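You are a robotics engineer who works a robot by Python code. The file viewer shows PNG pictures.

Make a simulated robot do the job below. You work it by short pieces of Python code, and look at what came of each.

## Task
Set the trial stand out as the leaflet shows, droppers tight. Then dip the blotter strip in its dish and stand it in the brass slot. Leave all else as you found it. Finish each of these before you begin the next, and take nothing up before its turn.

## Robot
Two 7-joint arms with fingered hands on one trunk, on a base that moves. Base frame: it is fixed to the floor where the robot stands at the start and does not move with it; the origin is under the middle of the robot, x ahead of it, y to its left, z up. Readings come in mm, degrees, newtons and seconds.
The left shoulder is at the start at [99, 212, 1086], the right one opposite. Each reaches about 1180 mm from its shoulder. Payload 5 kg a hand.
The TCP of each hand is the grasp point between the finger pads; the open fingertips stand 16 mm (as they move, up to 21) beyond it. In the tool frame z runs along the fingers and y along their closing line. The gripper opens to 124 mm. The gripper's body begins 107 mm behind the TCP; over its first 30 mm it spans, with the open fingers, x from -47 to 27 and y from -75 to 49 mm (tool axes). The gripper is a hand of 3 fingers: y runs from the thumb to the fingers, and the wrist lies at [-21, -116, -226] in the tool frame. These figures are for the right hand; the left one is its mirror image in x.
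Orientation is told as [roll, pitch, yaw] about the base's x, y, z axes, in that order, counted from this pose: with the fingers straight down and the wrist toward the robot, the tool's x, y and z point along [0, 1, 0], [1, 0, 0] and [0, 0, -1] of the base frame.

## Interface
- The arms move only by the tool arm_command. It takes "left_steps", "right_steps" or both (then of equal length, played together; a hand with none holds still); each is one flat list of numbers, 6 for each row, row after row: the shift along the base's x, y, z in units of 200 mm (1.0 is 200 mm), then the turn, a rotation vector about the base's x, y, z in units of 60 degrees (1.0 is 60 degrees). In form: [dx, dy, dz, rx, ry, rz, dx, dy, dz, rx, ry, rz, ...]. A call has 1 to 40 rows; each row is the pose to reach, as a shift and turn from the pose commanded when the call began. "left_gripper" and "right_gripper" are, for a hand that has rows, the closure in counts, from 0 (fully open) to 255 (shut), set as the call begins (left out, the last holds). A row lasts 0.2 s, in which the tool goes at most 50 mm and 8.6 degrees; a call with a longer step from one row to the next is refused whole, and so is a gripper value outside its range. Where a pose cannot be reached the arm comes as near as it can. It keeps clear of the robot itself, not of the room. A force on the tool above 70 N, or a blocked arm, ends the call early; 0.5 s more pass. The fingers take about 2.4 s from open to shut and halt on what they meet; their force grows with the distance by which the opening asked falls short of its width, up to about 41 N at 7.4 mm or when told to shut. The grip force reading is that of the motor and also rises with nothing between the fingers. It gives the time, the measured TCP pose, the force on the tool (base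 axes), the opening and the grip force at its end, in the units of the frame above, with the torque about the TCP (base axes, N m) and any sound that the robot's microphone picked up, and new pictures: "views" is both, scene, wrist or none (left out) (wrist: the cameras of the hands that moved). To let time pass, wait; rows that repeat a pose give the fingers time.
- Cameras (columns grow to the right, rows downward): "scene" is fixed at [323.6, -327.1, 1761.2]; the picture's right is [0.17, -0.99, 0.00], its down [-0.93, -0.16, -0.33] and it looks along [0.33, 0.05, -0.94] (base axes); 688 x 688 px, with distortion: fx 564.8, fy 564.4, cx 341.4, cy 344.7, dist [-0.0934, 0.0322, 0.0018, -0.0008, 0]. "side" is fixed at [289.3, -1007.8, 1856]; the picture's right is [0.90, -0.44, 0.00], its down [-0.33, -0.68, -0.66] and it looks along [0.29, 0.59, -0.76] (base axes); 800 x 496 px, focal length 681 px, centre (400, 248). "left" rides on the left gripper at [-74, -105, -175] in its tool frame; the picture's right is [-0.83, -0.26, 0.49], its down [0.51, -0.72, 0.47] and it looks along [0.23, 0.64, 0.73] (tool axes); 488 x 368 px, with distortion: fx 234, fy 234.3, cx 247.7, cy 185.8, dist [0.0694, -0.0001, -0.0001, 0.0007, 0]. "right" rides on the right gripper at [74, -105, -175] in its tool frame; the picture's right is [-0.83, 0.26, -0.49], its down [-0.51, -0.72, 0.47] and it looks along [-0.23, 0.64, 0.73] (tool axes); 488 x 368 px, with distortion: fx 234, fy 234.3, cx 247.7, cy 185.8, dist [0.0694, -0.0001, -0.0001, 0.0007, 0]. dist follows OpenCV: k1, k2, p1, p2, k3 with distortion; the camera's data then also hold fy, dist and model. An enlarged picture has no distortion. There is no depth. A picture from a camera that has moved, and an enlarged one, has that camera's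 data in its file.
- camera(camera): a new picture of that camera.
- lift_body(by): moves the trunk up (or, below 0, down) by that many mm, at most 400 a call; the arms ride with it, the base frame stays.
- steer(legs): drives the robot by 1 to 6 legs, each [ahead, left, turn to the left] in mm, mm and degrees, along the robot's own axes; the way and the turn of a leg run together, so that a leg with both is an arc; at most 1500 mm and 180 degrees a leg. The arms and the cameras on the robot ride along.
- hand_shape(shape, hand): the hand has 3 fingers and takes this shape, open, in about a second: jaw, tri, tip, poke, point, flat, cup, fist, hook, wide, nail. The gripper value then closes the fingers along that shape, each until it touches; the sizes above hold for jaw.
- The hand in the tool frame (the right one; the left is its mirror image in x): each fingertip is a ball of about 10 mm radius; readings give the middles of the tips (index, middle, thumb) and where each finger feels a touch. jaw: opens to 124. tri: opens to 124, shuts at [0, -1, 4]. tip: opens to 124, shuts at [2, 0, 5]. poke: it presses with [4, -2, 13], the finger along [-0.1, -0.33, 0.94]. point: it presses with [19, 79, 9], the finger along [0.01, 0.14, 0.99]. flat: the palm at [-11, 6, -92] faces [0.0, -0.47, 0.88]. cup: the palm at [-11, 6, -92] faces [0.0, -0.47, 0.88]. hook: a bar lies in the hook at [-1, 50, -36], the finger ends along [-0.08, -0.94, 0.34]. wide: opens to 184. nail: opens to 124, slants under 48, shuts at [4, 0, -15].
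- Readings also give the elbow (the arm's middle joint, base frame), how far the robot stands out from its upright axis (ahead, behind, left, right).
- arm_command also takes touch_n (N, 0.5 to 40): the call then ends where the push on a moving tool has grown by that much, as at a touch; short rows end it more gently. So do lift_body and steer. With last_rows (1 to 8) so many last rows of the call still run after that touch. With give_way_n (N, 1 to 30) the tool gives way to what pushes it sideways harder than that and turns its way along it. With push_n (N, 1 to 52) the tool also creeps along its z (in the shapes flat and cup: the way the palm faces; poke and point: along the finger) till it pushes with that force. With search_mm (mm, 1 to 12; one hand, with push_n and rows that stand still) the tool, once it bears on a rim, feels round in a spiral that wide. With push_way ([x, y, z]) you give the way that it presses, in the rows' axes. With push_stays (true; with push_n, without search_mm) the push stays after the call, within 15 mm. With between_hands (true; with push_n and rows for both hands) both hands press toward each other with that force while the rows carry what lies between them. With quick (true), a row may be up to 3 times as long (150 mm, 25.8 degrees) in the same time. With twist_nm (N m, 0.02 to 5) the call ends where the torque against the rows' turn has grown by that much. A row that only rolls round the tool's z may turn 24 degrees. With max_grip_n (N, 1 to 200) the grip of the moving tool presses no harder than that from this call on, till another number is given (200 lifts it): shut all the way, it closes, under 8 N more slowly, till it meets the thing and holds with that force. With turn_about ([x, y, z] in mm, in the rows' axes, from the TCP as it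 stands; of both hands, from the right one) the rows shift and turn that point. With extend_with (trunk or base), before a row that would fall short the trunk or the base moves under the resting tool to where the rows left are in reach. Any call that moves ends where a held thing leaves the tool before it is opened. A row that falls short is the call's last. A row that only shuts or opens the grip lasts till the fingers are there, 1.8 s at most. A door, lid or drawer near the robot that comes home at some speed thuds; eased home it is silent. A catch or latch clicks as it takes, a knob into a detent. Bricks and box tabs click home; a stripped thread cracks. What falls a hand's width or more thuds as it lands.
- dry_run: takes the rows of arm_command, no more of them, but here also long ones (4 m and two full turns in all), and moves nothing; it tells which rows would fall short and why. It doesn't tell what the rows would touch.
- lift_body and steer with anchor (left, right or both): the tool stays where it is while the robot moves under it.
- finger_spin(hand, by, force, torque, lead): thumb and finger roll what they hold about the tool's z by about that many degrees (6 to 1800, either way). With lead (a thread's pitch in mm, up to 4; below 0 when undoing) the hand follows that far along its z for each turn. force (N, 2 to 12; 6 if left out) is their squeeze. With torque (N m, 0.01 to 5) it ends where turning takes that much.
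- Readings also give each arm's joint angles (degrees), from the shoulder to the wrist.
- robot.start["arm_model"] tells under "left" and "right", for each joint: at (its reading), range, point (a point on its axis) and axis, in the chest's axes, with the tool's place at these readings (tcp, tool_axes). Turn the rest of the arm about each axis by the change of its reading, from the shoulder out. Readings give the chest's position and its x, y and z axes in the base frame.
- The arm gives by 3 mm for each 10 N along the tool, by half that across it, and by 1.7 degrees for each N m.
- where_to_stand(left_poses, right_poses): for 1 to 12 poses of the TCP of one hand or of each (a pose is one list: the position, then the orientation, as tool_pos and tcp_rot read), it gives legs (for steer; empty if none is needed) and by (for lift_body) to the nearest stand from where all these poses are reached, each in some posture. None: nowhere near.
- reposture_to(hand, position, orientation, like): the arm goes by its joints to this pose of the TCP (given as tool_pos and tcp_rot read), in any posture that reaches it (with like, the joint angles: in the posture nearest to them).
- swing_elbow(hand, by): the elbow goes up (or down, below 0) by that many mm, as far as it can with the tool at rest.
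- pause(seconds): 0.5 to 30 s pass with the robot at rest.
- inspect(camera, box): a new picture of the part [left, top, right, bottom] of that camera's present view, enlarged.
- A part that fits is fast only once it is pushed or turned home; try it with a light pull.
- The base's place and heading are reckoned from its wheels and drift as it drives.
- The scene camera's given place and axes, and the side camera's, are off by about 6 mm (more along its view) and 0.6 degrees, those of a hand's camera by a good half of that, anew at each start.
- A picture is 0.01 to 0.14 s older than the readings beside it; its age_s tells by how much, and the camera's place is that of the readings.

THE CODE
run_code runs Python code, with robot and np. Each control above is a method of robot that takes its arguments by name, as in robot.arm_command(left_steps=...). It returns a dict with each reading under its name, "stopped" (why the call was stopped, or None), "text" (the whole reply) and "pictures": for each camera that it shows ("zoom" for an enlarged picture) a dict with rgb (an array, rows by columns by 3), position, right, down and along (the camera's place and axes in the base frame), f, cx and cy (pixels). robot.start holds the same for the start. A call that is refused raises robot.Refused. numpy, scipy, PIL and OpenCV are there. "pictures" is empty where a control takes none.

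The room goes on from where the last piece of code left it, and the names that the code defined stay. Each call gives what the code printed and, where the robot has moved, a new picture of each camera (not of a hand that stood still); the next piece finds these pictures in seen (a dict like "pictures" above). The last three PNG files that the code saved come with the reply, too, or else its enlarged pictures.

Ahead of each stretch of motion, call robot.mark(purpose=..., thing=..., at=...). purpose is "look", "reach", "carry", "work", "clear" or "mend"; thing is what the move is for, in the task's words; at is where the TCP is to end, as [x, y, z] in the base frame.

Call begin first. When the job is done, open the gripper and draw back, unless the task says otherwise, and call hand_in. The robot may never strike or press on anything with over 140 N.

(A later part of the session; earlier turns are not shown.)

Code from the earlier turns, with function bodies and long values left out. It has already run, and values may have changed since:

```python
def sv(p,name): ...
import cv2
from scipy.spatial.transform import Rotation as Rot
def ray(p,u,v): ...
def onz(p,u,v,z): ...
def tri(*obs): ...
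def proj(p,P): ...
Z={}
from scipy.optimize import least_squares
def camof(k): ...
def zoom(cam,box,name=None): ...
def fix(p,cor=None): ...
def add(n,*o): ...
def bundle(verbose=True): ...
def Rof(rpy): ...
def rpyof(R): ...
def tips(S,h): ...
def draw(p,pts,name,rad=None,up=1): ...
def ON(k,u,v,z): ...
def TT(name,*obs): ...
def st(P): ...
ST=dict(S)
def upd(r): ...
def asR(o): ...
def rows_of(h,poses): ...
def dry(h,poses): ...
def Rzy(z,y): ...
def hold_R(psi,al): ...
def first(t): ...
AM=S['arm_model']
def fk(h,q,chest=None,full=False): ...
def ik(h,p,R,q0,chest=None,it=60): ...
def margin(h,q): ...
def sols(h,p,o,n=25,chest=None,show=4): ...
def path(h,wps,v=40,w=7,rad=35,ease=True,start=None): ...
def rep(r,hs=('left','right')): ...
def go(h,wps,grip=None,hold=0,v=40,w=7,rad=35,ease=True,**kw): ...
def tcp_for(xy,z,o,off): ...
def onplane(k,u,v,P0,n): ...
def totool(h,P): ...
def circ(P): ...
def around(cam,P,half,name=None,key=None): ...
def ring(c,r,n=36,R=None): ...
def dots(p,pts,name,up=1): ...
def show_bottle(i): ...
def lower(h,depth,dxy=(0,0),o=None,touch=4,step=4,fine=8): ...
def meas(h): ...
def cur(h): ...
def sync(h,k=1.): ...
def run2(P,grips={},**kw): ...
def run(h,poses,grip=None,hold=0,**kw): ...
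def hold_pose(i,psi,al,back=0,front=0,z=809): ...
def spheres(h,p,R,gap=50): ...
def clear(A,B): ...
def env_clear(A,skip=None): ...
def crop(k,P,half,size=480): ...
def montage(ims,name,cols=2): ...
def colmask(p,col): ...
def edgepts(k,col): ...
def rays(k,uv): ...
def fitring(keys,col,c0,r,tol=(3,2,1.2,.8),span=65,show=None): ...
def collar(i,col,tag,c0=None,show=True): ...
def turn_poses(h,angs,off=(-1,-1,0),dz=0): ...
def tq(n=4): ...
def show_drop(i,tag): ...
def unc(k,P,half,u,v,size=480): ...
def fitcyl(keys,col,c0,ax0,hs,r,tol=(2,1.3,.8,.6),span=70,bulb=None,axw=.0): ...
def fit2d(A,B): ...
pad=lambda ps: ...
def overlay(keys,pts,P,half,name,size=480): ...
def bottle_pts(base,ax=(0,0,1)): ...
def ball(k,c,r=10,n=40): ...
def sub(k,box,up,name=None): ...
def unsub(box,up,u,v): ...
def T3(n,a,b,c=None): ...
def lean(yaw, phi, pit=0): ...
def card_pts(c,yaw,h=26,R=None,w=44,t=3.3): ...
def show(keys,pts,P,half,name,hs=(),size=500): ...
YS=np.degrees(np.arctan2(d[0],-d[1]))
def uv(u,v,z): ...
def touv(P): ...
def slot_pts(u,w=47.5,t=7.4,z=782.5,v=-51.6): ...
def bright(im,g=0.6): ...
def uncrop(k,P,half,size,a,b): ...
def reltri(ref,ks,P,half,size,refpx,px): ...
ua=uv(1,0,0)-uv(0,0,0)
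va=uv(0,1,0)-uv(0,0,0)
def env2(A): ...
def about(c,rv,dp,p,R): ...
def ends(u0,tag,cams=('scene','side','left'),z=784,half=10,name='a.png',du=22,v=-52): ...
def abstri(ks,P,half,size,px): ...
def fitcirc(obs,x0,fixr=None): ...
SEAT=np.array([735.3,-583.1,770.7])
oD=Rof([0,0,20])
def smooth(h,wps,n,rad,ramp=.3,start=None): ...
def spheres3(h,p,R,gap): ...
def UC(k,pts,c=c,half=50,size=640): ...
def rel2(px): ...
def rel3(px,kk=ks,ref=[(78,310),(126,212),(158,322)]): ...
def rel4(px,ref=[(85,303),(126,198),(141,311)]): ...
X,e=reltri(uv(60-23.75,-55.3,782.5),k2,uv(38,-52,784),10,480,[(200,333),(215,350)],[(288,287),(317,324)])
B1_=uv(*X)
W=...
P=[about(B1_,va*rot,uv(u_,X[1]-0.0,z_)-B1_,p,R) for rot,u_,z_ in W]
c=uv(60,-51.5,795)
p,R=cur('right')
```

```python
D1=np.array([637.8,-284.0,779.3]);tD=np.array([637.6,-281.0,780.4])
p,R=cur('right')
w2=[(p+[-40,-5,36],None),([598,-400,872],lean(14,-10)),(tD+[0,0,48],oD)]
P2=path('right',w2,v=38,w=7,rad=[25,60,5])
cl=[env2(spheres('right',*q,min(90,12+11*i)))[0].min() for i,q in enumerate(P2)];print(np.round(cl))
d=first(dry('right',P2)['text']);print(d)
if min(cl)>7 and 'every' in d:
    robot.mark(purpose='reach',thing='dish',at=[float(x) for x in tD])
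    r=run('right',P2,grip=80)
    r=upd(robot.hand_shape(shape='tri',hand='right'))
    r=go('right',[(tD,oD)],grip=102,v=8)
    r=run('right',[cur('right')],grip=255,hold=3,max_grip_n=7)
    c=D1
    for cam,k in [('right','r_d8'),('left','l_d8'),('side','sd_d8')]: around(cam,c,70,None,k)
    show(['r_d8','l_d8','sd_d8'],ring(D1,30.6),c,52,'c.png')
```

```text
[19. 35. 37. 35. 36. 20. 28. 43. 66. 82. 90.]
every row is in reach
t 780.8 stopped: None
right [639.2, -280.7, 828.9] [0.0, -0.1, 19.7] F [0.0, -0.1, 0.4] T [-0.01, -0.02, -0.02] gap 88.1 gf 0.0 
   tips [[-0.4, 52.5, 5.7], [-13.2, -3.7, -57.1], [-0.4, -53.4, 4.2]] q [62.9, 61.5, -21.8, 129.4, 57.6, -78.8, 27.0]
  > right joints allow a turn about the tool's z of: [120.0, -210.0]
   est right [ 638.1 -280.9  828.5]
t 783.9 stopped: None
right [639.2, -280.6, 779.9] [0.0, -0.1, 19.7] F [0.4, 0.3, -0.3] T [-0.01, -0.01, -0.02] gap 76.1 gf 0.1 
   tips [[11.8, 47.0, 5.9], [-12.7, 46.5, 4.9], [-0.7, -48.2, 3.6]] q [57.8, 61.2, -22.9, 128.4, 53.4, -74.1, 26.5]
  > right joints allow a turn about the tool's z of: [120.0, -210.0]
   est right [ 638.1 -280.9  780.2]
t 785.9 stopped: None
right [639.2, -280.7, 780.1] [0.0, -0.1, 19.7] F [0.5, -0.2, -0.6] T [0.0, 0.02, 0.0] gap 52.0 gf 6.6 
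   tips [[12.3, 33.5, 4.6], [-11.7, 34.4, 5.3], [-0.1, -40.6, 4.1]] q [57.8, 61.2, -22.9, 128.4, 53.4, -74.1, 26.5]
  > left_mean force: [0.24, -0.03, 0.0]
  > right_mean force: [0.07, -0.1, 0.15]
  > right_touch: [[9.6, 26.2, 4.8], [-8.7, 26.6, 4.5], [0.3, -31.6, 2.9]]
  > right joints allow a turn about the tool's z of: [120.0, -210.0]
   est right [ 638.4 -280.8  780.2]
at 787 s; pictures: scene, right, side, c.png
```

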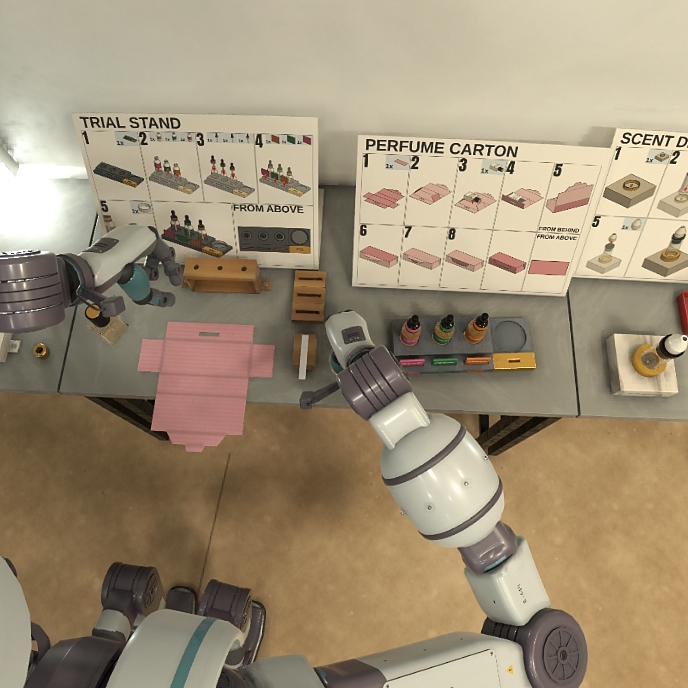

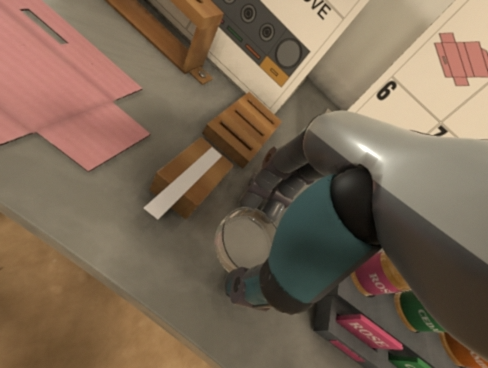

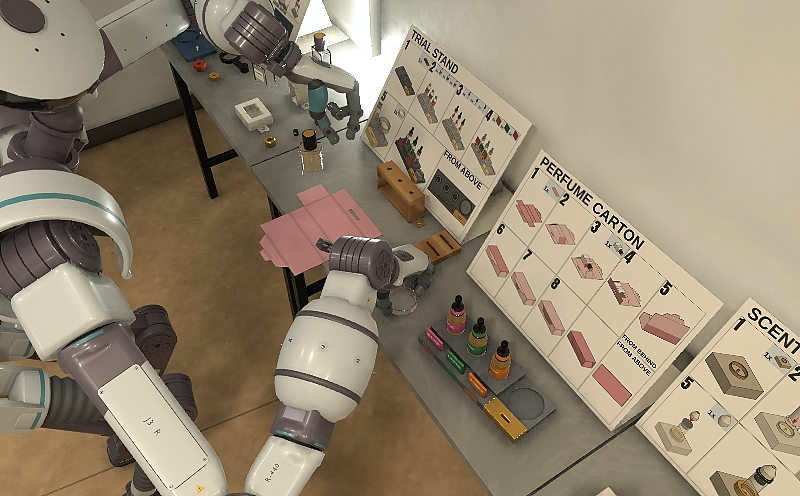

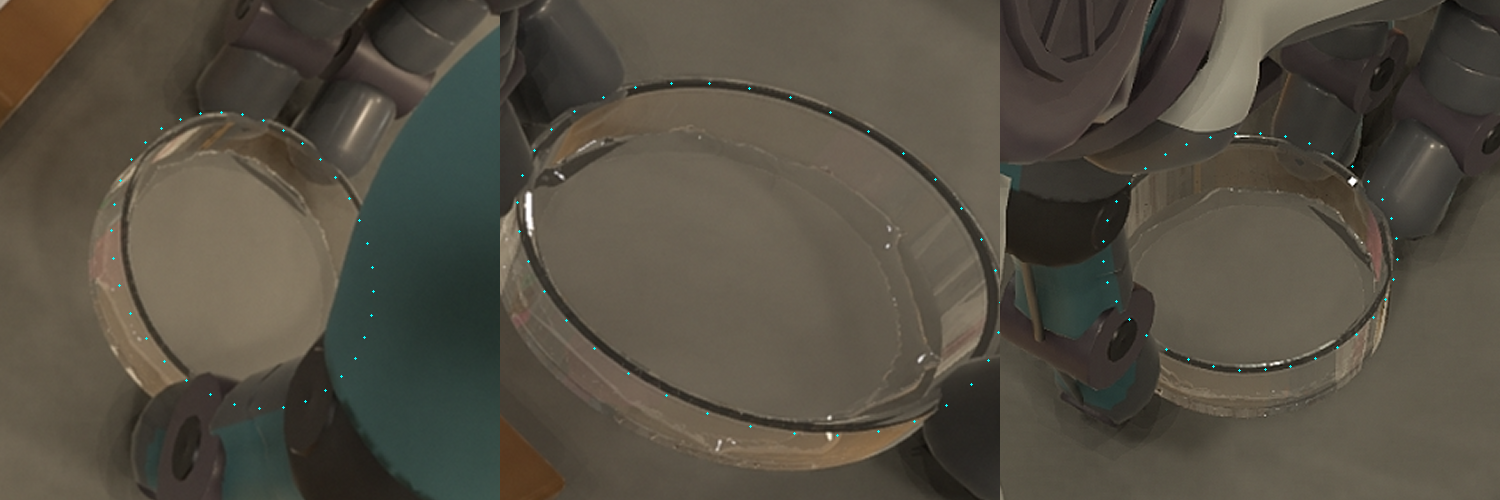

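```python
p,R=cur('right');hov=np.array([736.5,-579.4,800.0])
wps=[(p+[-2,0,56],None),(uv(-135,-98,842),None),(uv(95,-104,842),None),(uv(138,-45,832),None),(hov+[0,0,12],None),(hov,None)]
P=smooth('right',wps,38,[28,45,45,25,6,1],ramp=.22)
X=np.array([p]+[q[0] for q in P]);print(np.linalg.norm(np.diff(X,2,axis=0)[:,:2],axis=1).max()/.04,min(env2(spheres3('right',*q,58))[0].min() for q in P),first(dry('right',P)['text']))
robot.mark(purpose='carry',thing='dish',at=[736.5,-579.4,792.])
r=run('right',P)
c=SEAT+[0,0,14]
for cam,k in [('right','r_d9'),('scene','sc_d9'),('side','sd_d9')]: around(cam,c,60,None,k)
show(['sc_d9','sd_d9','r_d9'],ring(np.r_[SEAT[:2],801],30.6,48)+ring(SEAT+[0,0,5.3],32.9,60),c,42,'c.png',size=640)
```

```text
193.43518531822485 24.3 every row is in reach
t 798.7 stopped: None
right [736.7, -579.1, 798.9] [0.2, 0.2, 19.7] F [0.3, -0.3, -0.4] T [-0.02, -0.04, 0.03] gap 51.9 gf 6.8 
   tips [[12.4, 32.0, 5.0], [-11.4, 32.5, 3.8], [0.3, -41.2, 2.5]] q [59.0, 68.9, -13.0, 92.0, 79.2, -66.1, -14.0]
  > right_touch: [[8.8, 25.2, 4.3], [-9.1, 26.9, 5.1], [0.2, -32.5, 3.7]]
  > right joints allow a turn about the tool's z of: [180.0, -150.0]
   est right [ 736.6 -579.3  799.7]
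at 800 s; pictures: scene, right, side, c.png
```

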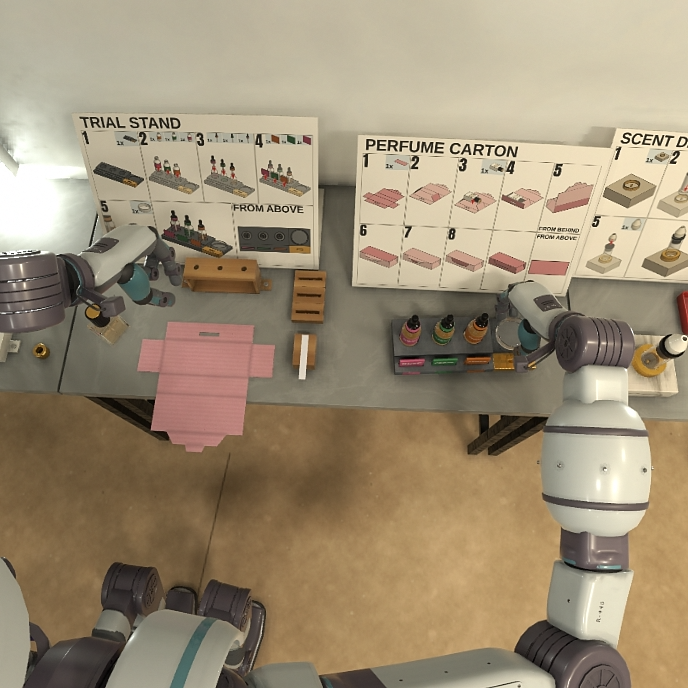

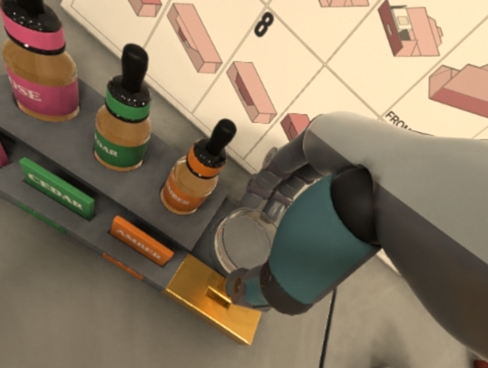

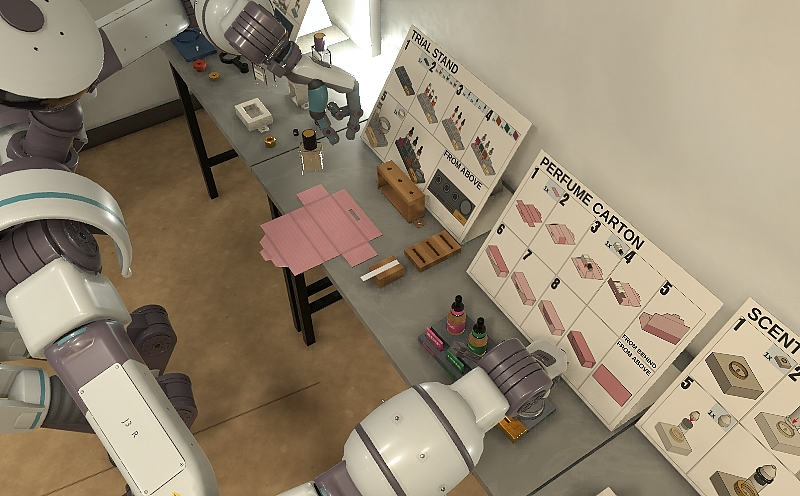

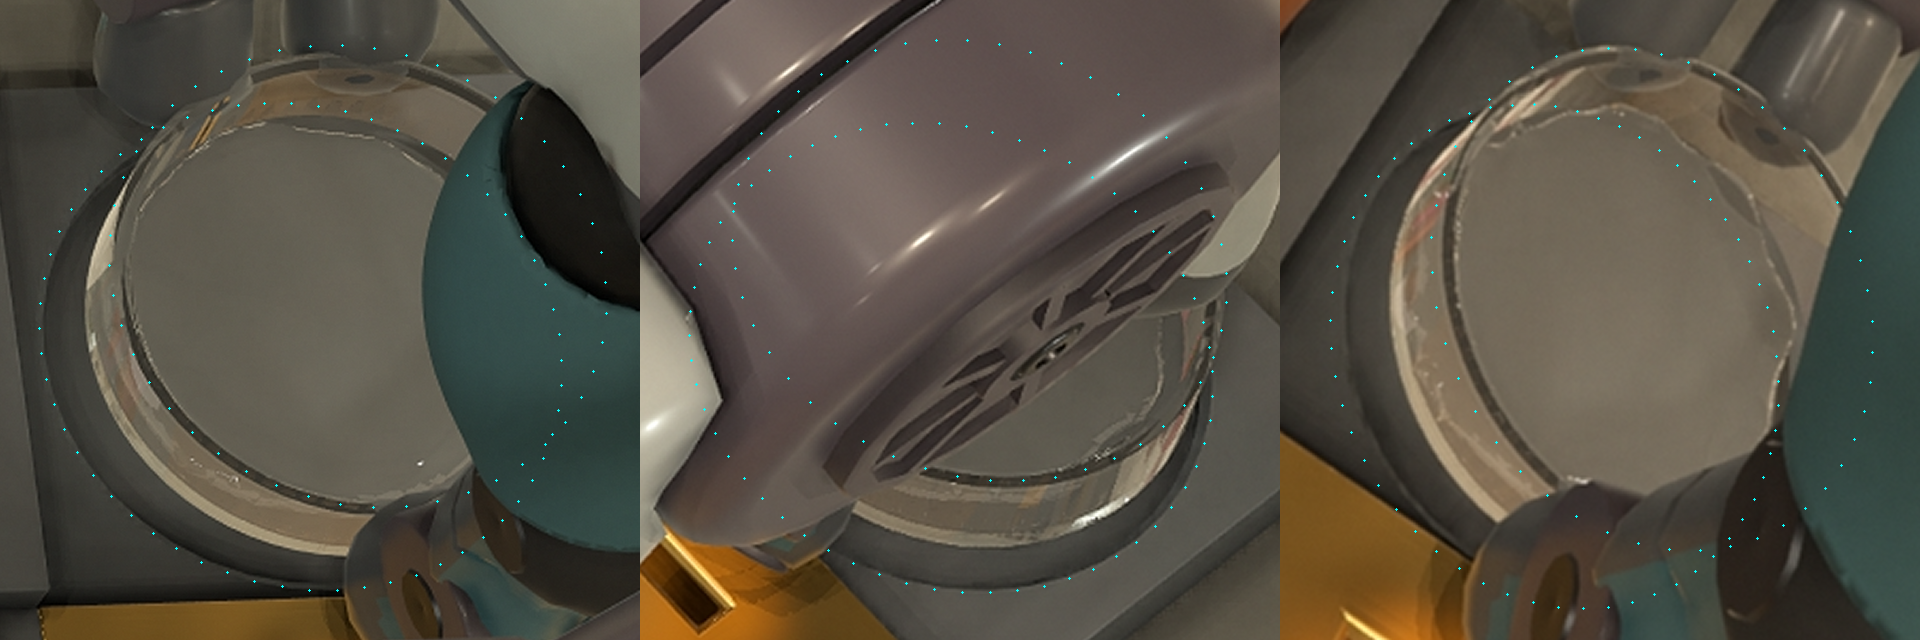

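```python
p,R=cur('right');E=np.r_[np.array([733.9,-583.9])+30.3*R[:2,1],783.5];s=np.array([1.3,0.7,0])
W=[(0.7,1,.5),(2.2,2.8,1),(4,5,1),(5.7,7.2,1),(6.7,8.9,1),(7,10.2,1)]+[(7,z,1) for z in (11.3,12.4,13.5,14.6,15.7)]
P=[about(E,R[:,0]*a,s*f+[0,0,-z],p,R) for a,z,f in W];print(P[-1][1][:,1],first(dry('right',P)['text']))
r=run('right',P,touch_n=2)
c=SEAT+[0,0,12]
for cam,k in [('right','r_d10'),('scene','sc_d10'),('side','sd_d10')]: around(cam,c,60,None,k)
show(['sc_d10','sd_d10','r_d10'],ring(SEAT+[0,0,5.3],32.6,30),c,42,'c.png',size=640)
```

```text
[ 0.9  0.3 -0.1] every row is in reach
t 806.2 stopped: stopped in row 9 (right hand): the force on the tool changed by as much as was asked; the commanded pose now lies on the row's line, as far along as the tool got
right [739.4, -576.5, 792.7] [0.2, 6.7, 19.9] F [-1.2, 0.1, -0.1] T [0.02, -0.04, 0.01] gap 52.1 gf 7.6 
   tips [[12.4, 32.0, 5.0], [-11.4, 32.5, 3.8], [0.3, -41.7, 3.6]] q [66.3, 66.1, -18.1, 89.1, 75.8, -74.1, -13.3]
  > right_touch: [[10.2, 25.9, 5.8], [-8.2, 26.3, 3.1], [0.0, -32.7, 3.3]]
  > right joints allow a turn about the tool's z of: [180.0, -150.0]
  > stopped in row 9 (right hand): the force on the tool changed by as much as was asked; the commanded pose now lies on the row's line, as far along as the tool got
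   est right [ 739.4 -576.5  792.7]
at 807 s; pictures: scene, right, side, c.png
```

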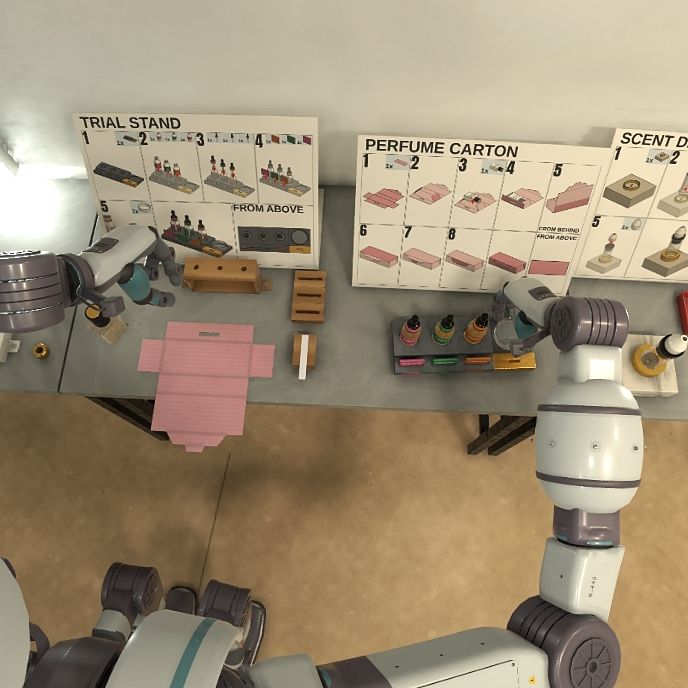

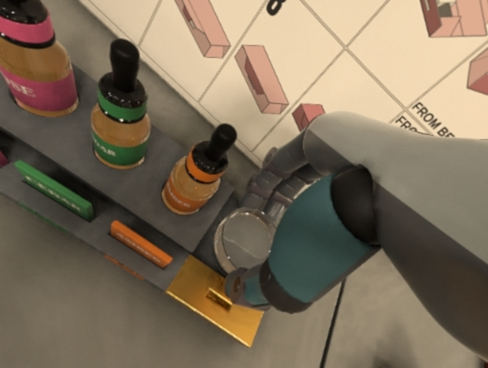

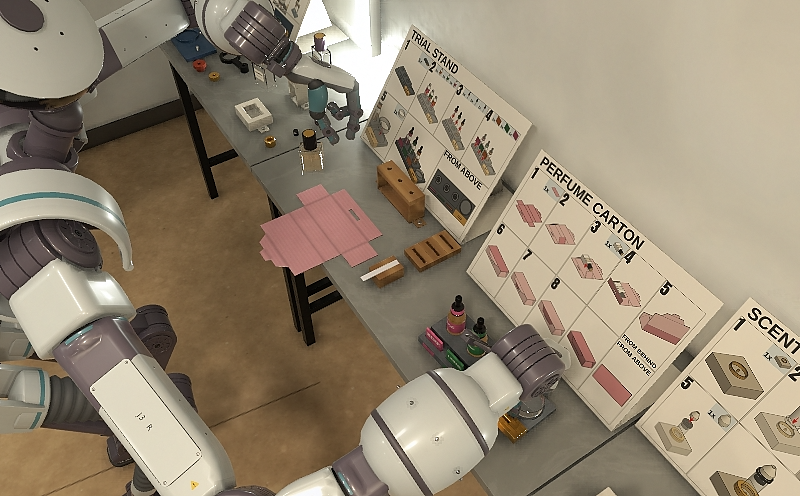

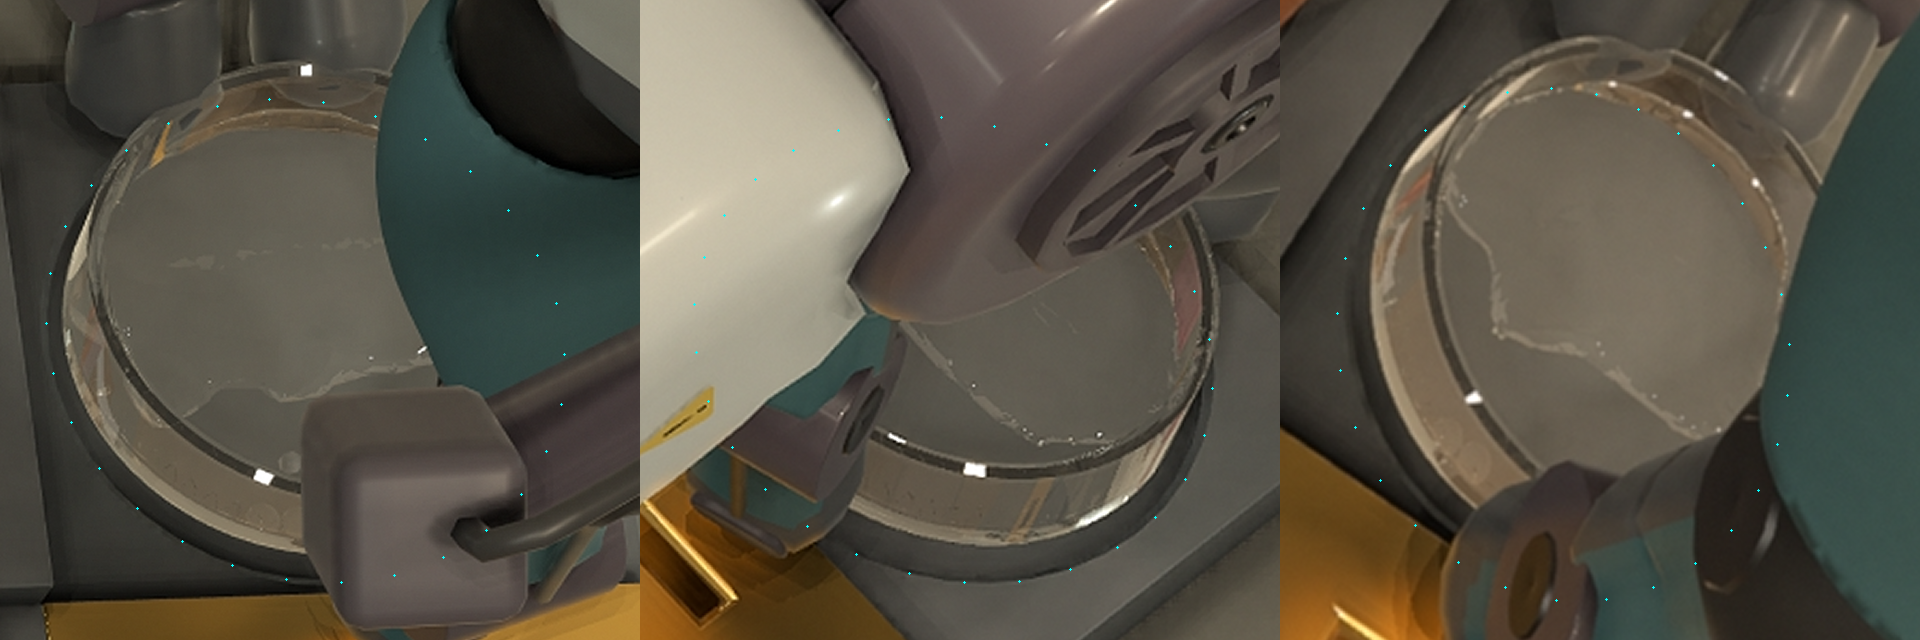

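```python
def fittilt(obs,x0,n,r=30.6):
    def f(x):
        out=[]
        for k,pts in obs:
            q=fix(Z[k])
            for a in pts:
                d=ray(q,*a);d=d[1] if isinstance(d,tuple) else d;o=q['position'];X=o+d*((x-o)@n)/(d@n);out.append(np.linalg.norm(X-x)-r)
        return out
    s=least_squares(f,np.array(x0,float));return s.x,np.round(s.fun,2)
n=-Rof(ST['right_tcp_rot'])[:,2]
x,e=fittilt([UC('sc_d10',[(89,262),(270,62),(260,484),(121,390)],c,42),UC('sd_d10',[(578,280),(390,479),(335,476),(555,195)],c,42)],[737,-582,794],n);print(x,e,touv(x))
Rr=Rot.from_rotvec(np.cross([0,0,1],n)).as_matrix();bot=np.array(ring(x-n*17.8,30.2,72,Rr))
rr=np.linalg.norm(bot[:,:2]-SEAT[:2],axis=1);i=bot[:,2].argmin();print('lowest',bot[i],rr[i],'rad range',rr.min(),rr.max(),touv(bot[rr.argmax()]),'highest',bot[:,2].max())
show(['sc_d10','sd_d10','r_d10'],ring(x,30.6,48,Rr)+list(bot[::2]),c,42,'c.png',size=640)
print(touv(tips(ST,'right')))
```

```text
[ 737.4 -581.4  792.1] [-1.   0.   0.7  1.2 -0.  -0.1  0.1  1.4] [131.4   2.7 792.1]
lowest [ 763.6 -571.7  770.9] 30.49764506398275 rad range 29.05717858145099 31.26662946713456 [102.1   6.7 773.4] highest 777.9640973755279
[[110.3  34.8 784. ]
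 [133.8  38.8 785.1]
 [132.6 -35.8 794. ]]
at 807 s; pictures: c.png
```

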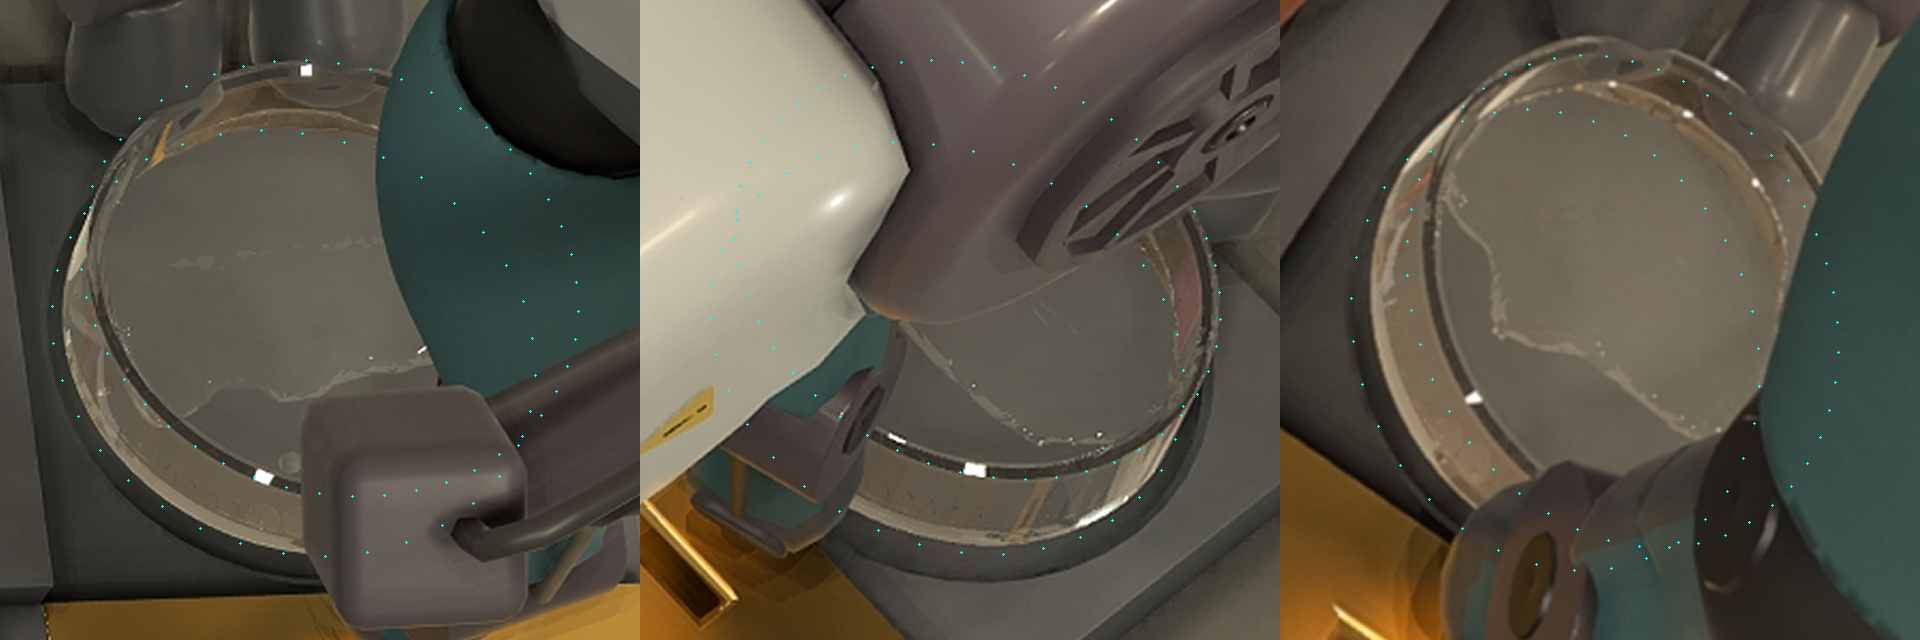

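```python
p,R=cur('right');piv=p+R@[0,33,5]
q=about(piv,R[:,0]*(-1.3),[0,0,0.2],p,R)
r=run('right',[q])
robot.mark(purpose='clear',thing='dish',at=[float(x) for x in q[0]+[0,0,45]])
r=run('right',[cur('right')],grip=116,hold=3)
for cam,k in [('right','r_d11'),('scene','sc_d11'),('side','sd_d11')]: around(cam,c,60,None,k)
show(['sc_d11','sd_d11','r_d11'],ring(SEAT+[0,0,17.8],30.6,40),c,42,'c.png',size=640)
```

```text
t 811.8 stopped: None
right [738.0, -577.8, 793.0] [-0.1, 5.7, 19.9] F [-0.9, 0.0, -0.8] T [-0.01, 0.03, -0.03] gap 52.1 gf 7.7 
   tips [[12.4, 32.0, 5.0], [-11.4, 32.5, 3.8], [0.0, -40.6, 3.9]] q [65.0, 66.6, -17.4, 89.8, 76.2, -72.7, -13.3]
  > right_touch: [[9.3, 24.7, 4.5], [-9.4, 25.8, 4.8], [0.6, -33.5, 2.8]]
  > right joints allow a turn about the tool's z of: [100.0, -150.0]
   est right [ 738.9 -576.9  792.4]
t 813.7 stopped: None
right [738.3, -577.6, 792.8] [-0.1, 5.7, 19.9] F [0.2, -0.9, 0.1] T [0.03, 0.01, 0.01] gap 67.7 gf 0.1 
   tips [[11.9, 42.9, 5.4], [-12.4, 42.3, 5.6], [-0.4, -44.7, 3.3]] q [65.1, 66.6, -17.4, 89.7, 76.2, -72.8, -13.3]
  > left_mean force: [-0.14, 0.12, 0.03]
  > right_mean force: [0.05, -0.15, -0.14]
  > right joints allow a turn about the tool's z of: [100.0, -150.0]
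   est right [ 738.7 -577.1  792.5]
at 815 s; pictures: scene, right, side, c.png
```

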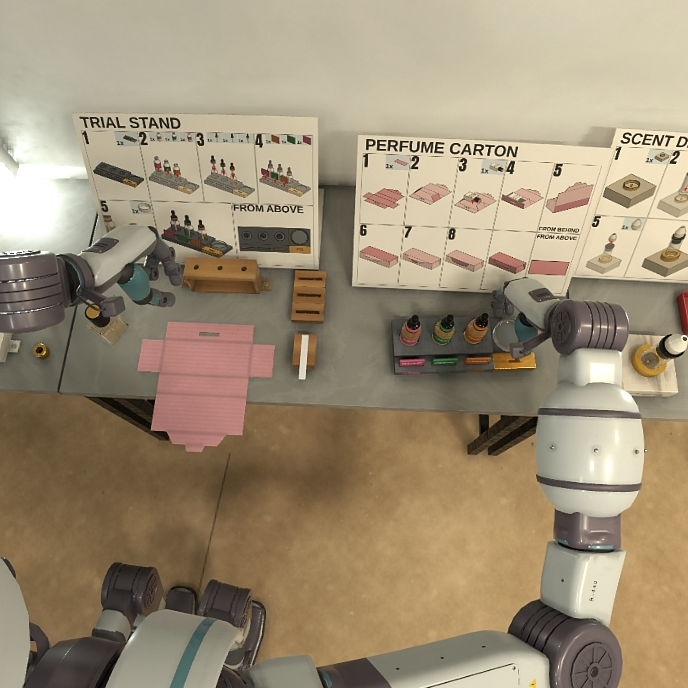

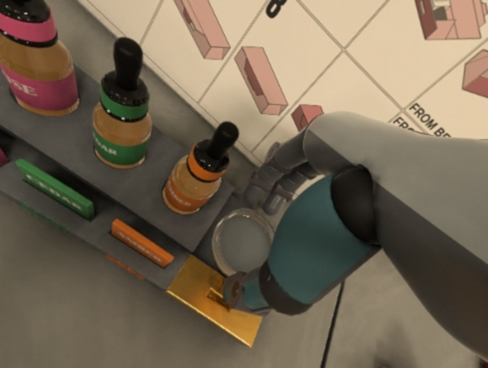

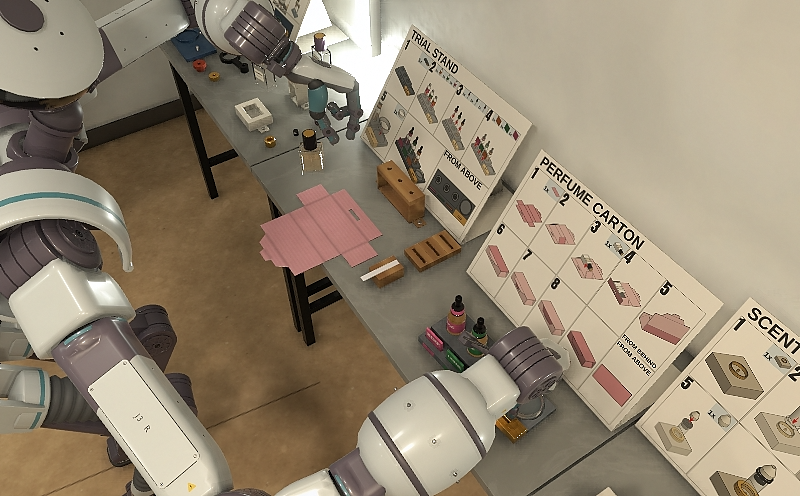

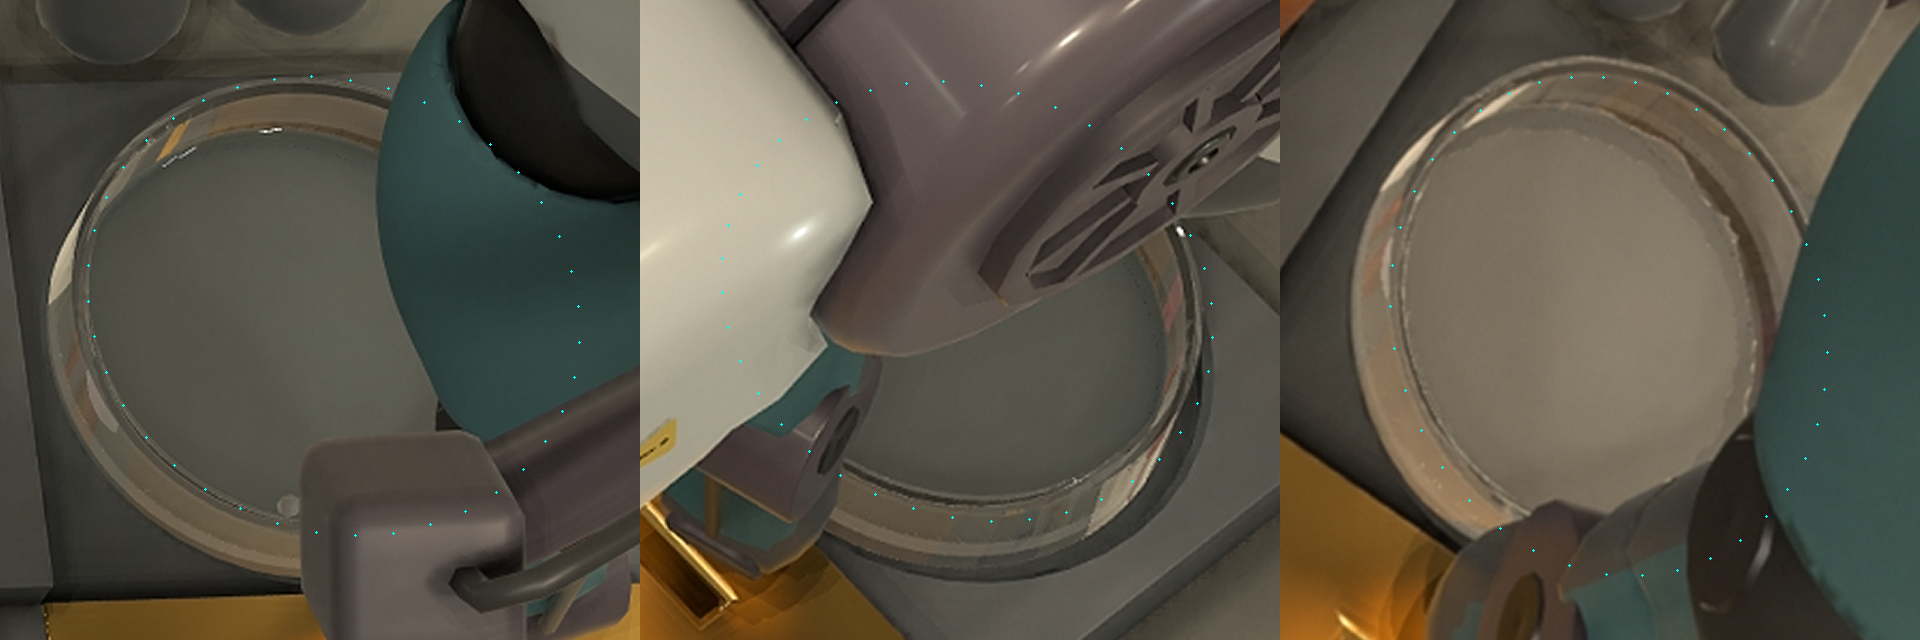

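```python
for cam,k in [('right','r_d12'),('scene','sc_d12'),('side','sd_d12')]: around(cam,c,60,None,k)
def fitfree(obs,x0,r=30.6):
    def f(x):
        n=np.array([x[3],x[4],1.]);n/=np.linalg.norm(n);out=[]
        for k,pts in obs:
            q=fix(Z[k])
            for a in pts:
                d=ray(q,*a);d=d[1] if isinstance(d,tuple) else d;o=q['position'];X=o+d*((x[:3]-o)@n)/(d@n);out.append(np.linalg.norm(X-x[:3])-r)
        return np.r_[out,x[3:]*.5]
    s=least_squares(f,np.r_[x0,0,0]);return s.x,np.round(s.fun,2)
montage([bright(crop(k,c,40,640),.7) for k in ['sc_d12','sd_d12','r_d12']],'a.png',3)
```

```text
at 820 s; pictures: a.png
```

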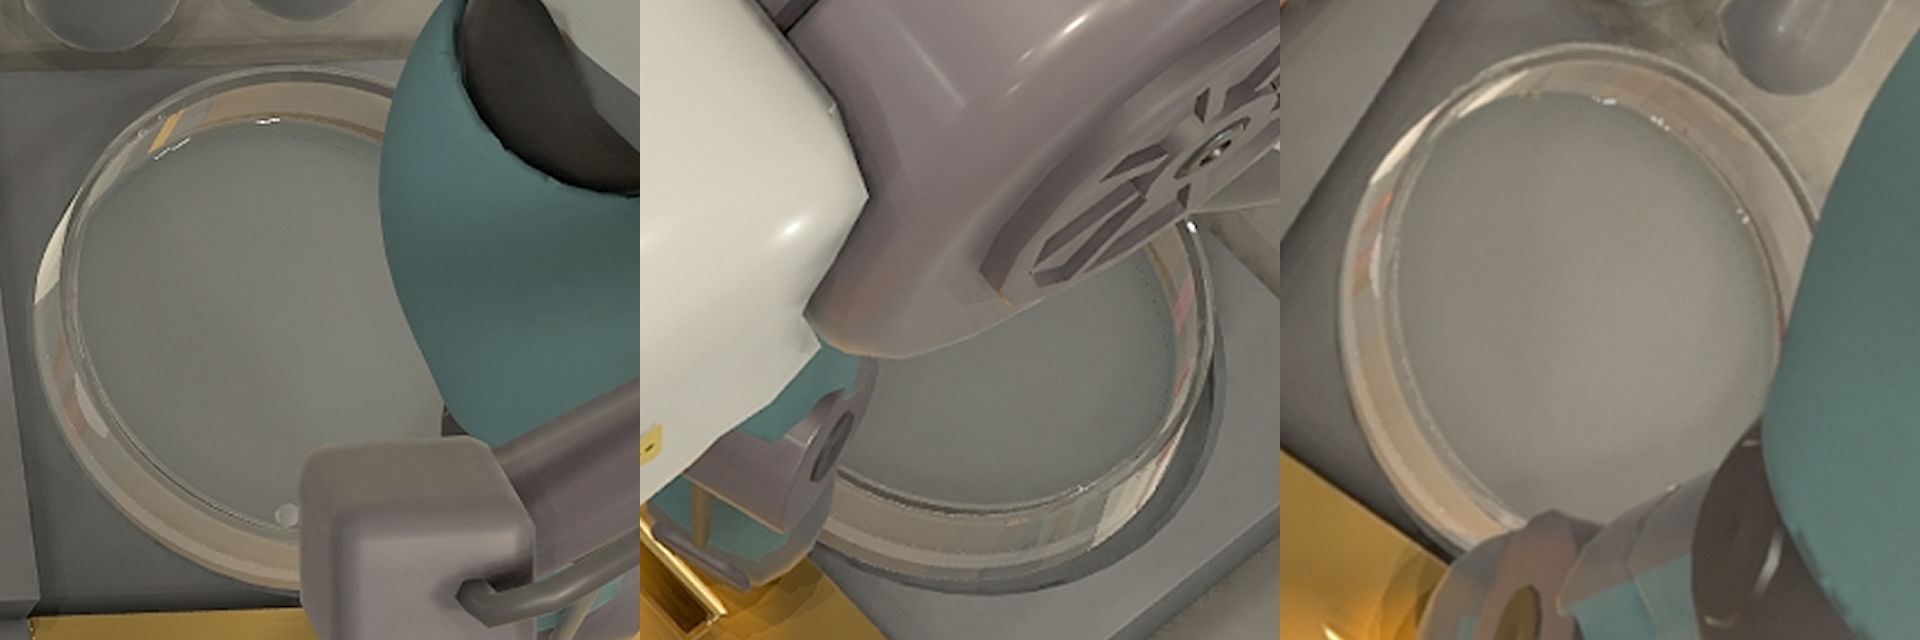

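```python
def darkring(k,x,n,r=29.8,N=120,w=1.6):
    # darkest radial offset along the rim line
    q=fix(Z[k]);g=cv2.cvtColor(Z[k]['rgb'],cv2.COLOR_RGB2GRAY).astype(np.float32);Rr=Rot.from_rotvec(np.cross([0,0,1],n)).as_matrix();return Rr
x,e=fitfree([UC('sc_d12',[(61,270),(280,67),(150,107),(250,530),(106,433)],c,40),UC('sd_d12',[(574,290),(360,516),(240,492),(528,430),(553,213)],c,40)],[735,-582,790]);print(x.round(3),e,touv(x[:3]),np.degrees(x[3:]))
n=np.array([x[3],x[4],1]);n/=np.linalg.norm(n);Rr=Rot.from_rotvec(np.cross([0,0,1],n)).as_matrix()
bot=np.array(ring(x[:3]-n*17.8,30.0,48,Rr));print(touv(bot[bot[:,2].argmax()]),touv(bot[bot[:,2].argmin()]))
show(['sc_d12','sd_d12','r_d12'],ring(x[:3],30.6,48,Rr)+list(bot),c,40,'c.png',size=640)
```

```text
[ 734.7 -581.1  789.3   -0.     0. ] [-0.3 -0.4  0.2 -0.2  0.4  0.1  0.5 -0.3 -0.4  0.3 -0.   0. ] [130.6   0.1 789.3] [-0.8  2.4]
[160.8   5.8 772.8] [101.9  -5.4 770.2]
at 820 s; pictures: c.png
```

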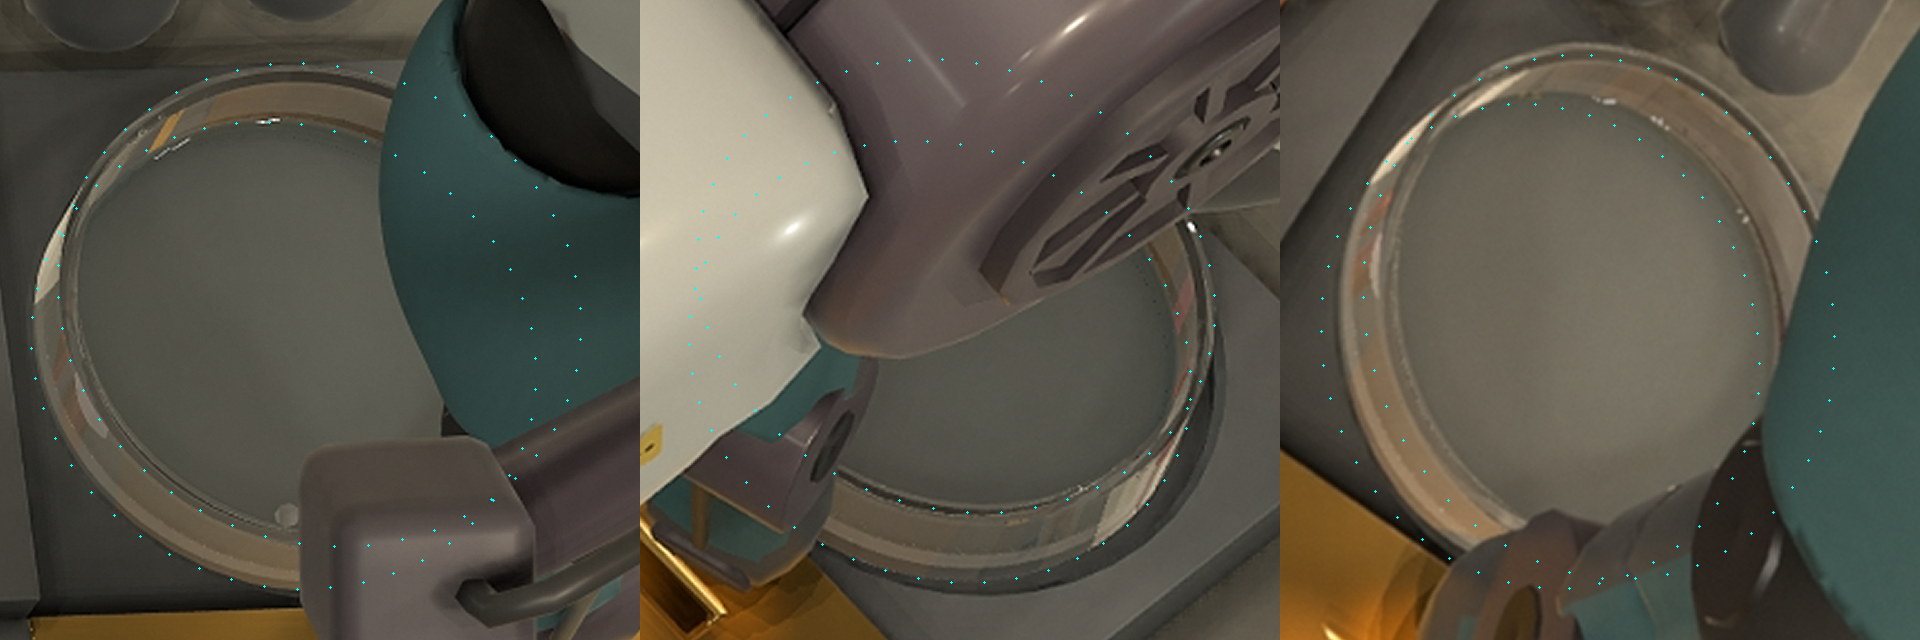

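```python
around('scene',[630,-208,785],62,'a.png','sc_t1');around('side',[630,-208,785],70,'b.png','sd_t1')
zoom('scene',[70,108,325,275],'c.png')
print(AM['right']['range'])
```

```text
[[-66.0, 170.0], [-23.0, 147.0], [-147.0, 147.0], [2.0, 144.0], [-164.0, 164.0], [-115.0, 115.0], [-172.0, 172.0]]
at 825 s; pictures: a.png, b.png, c.png
```

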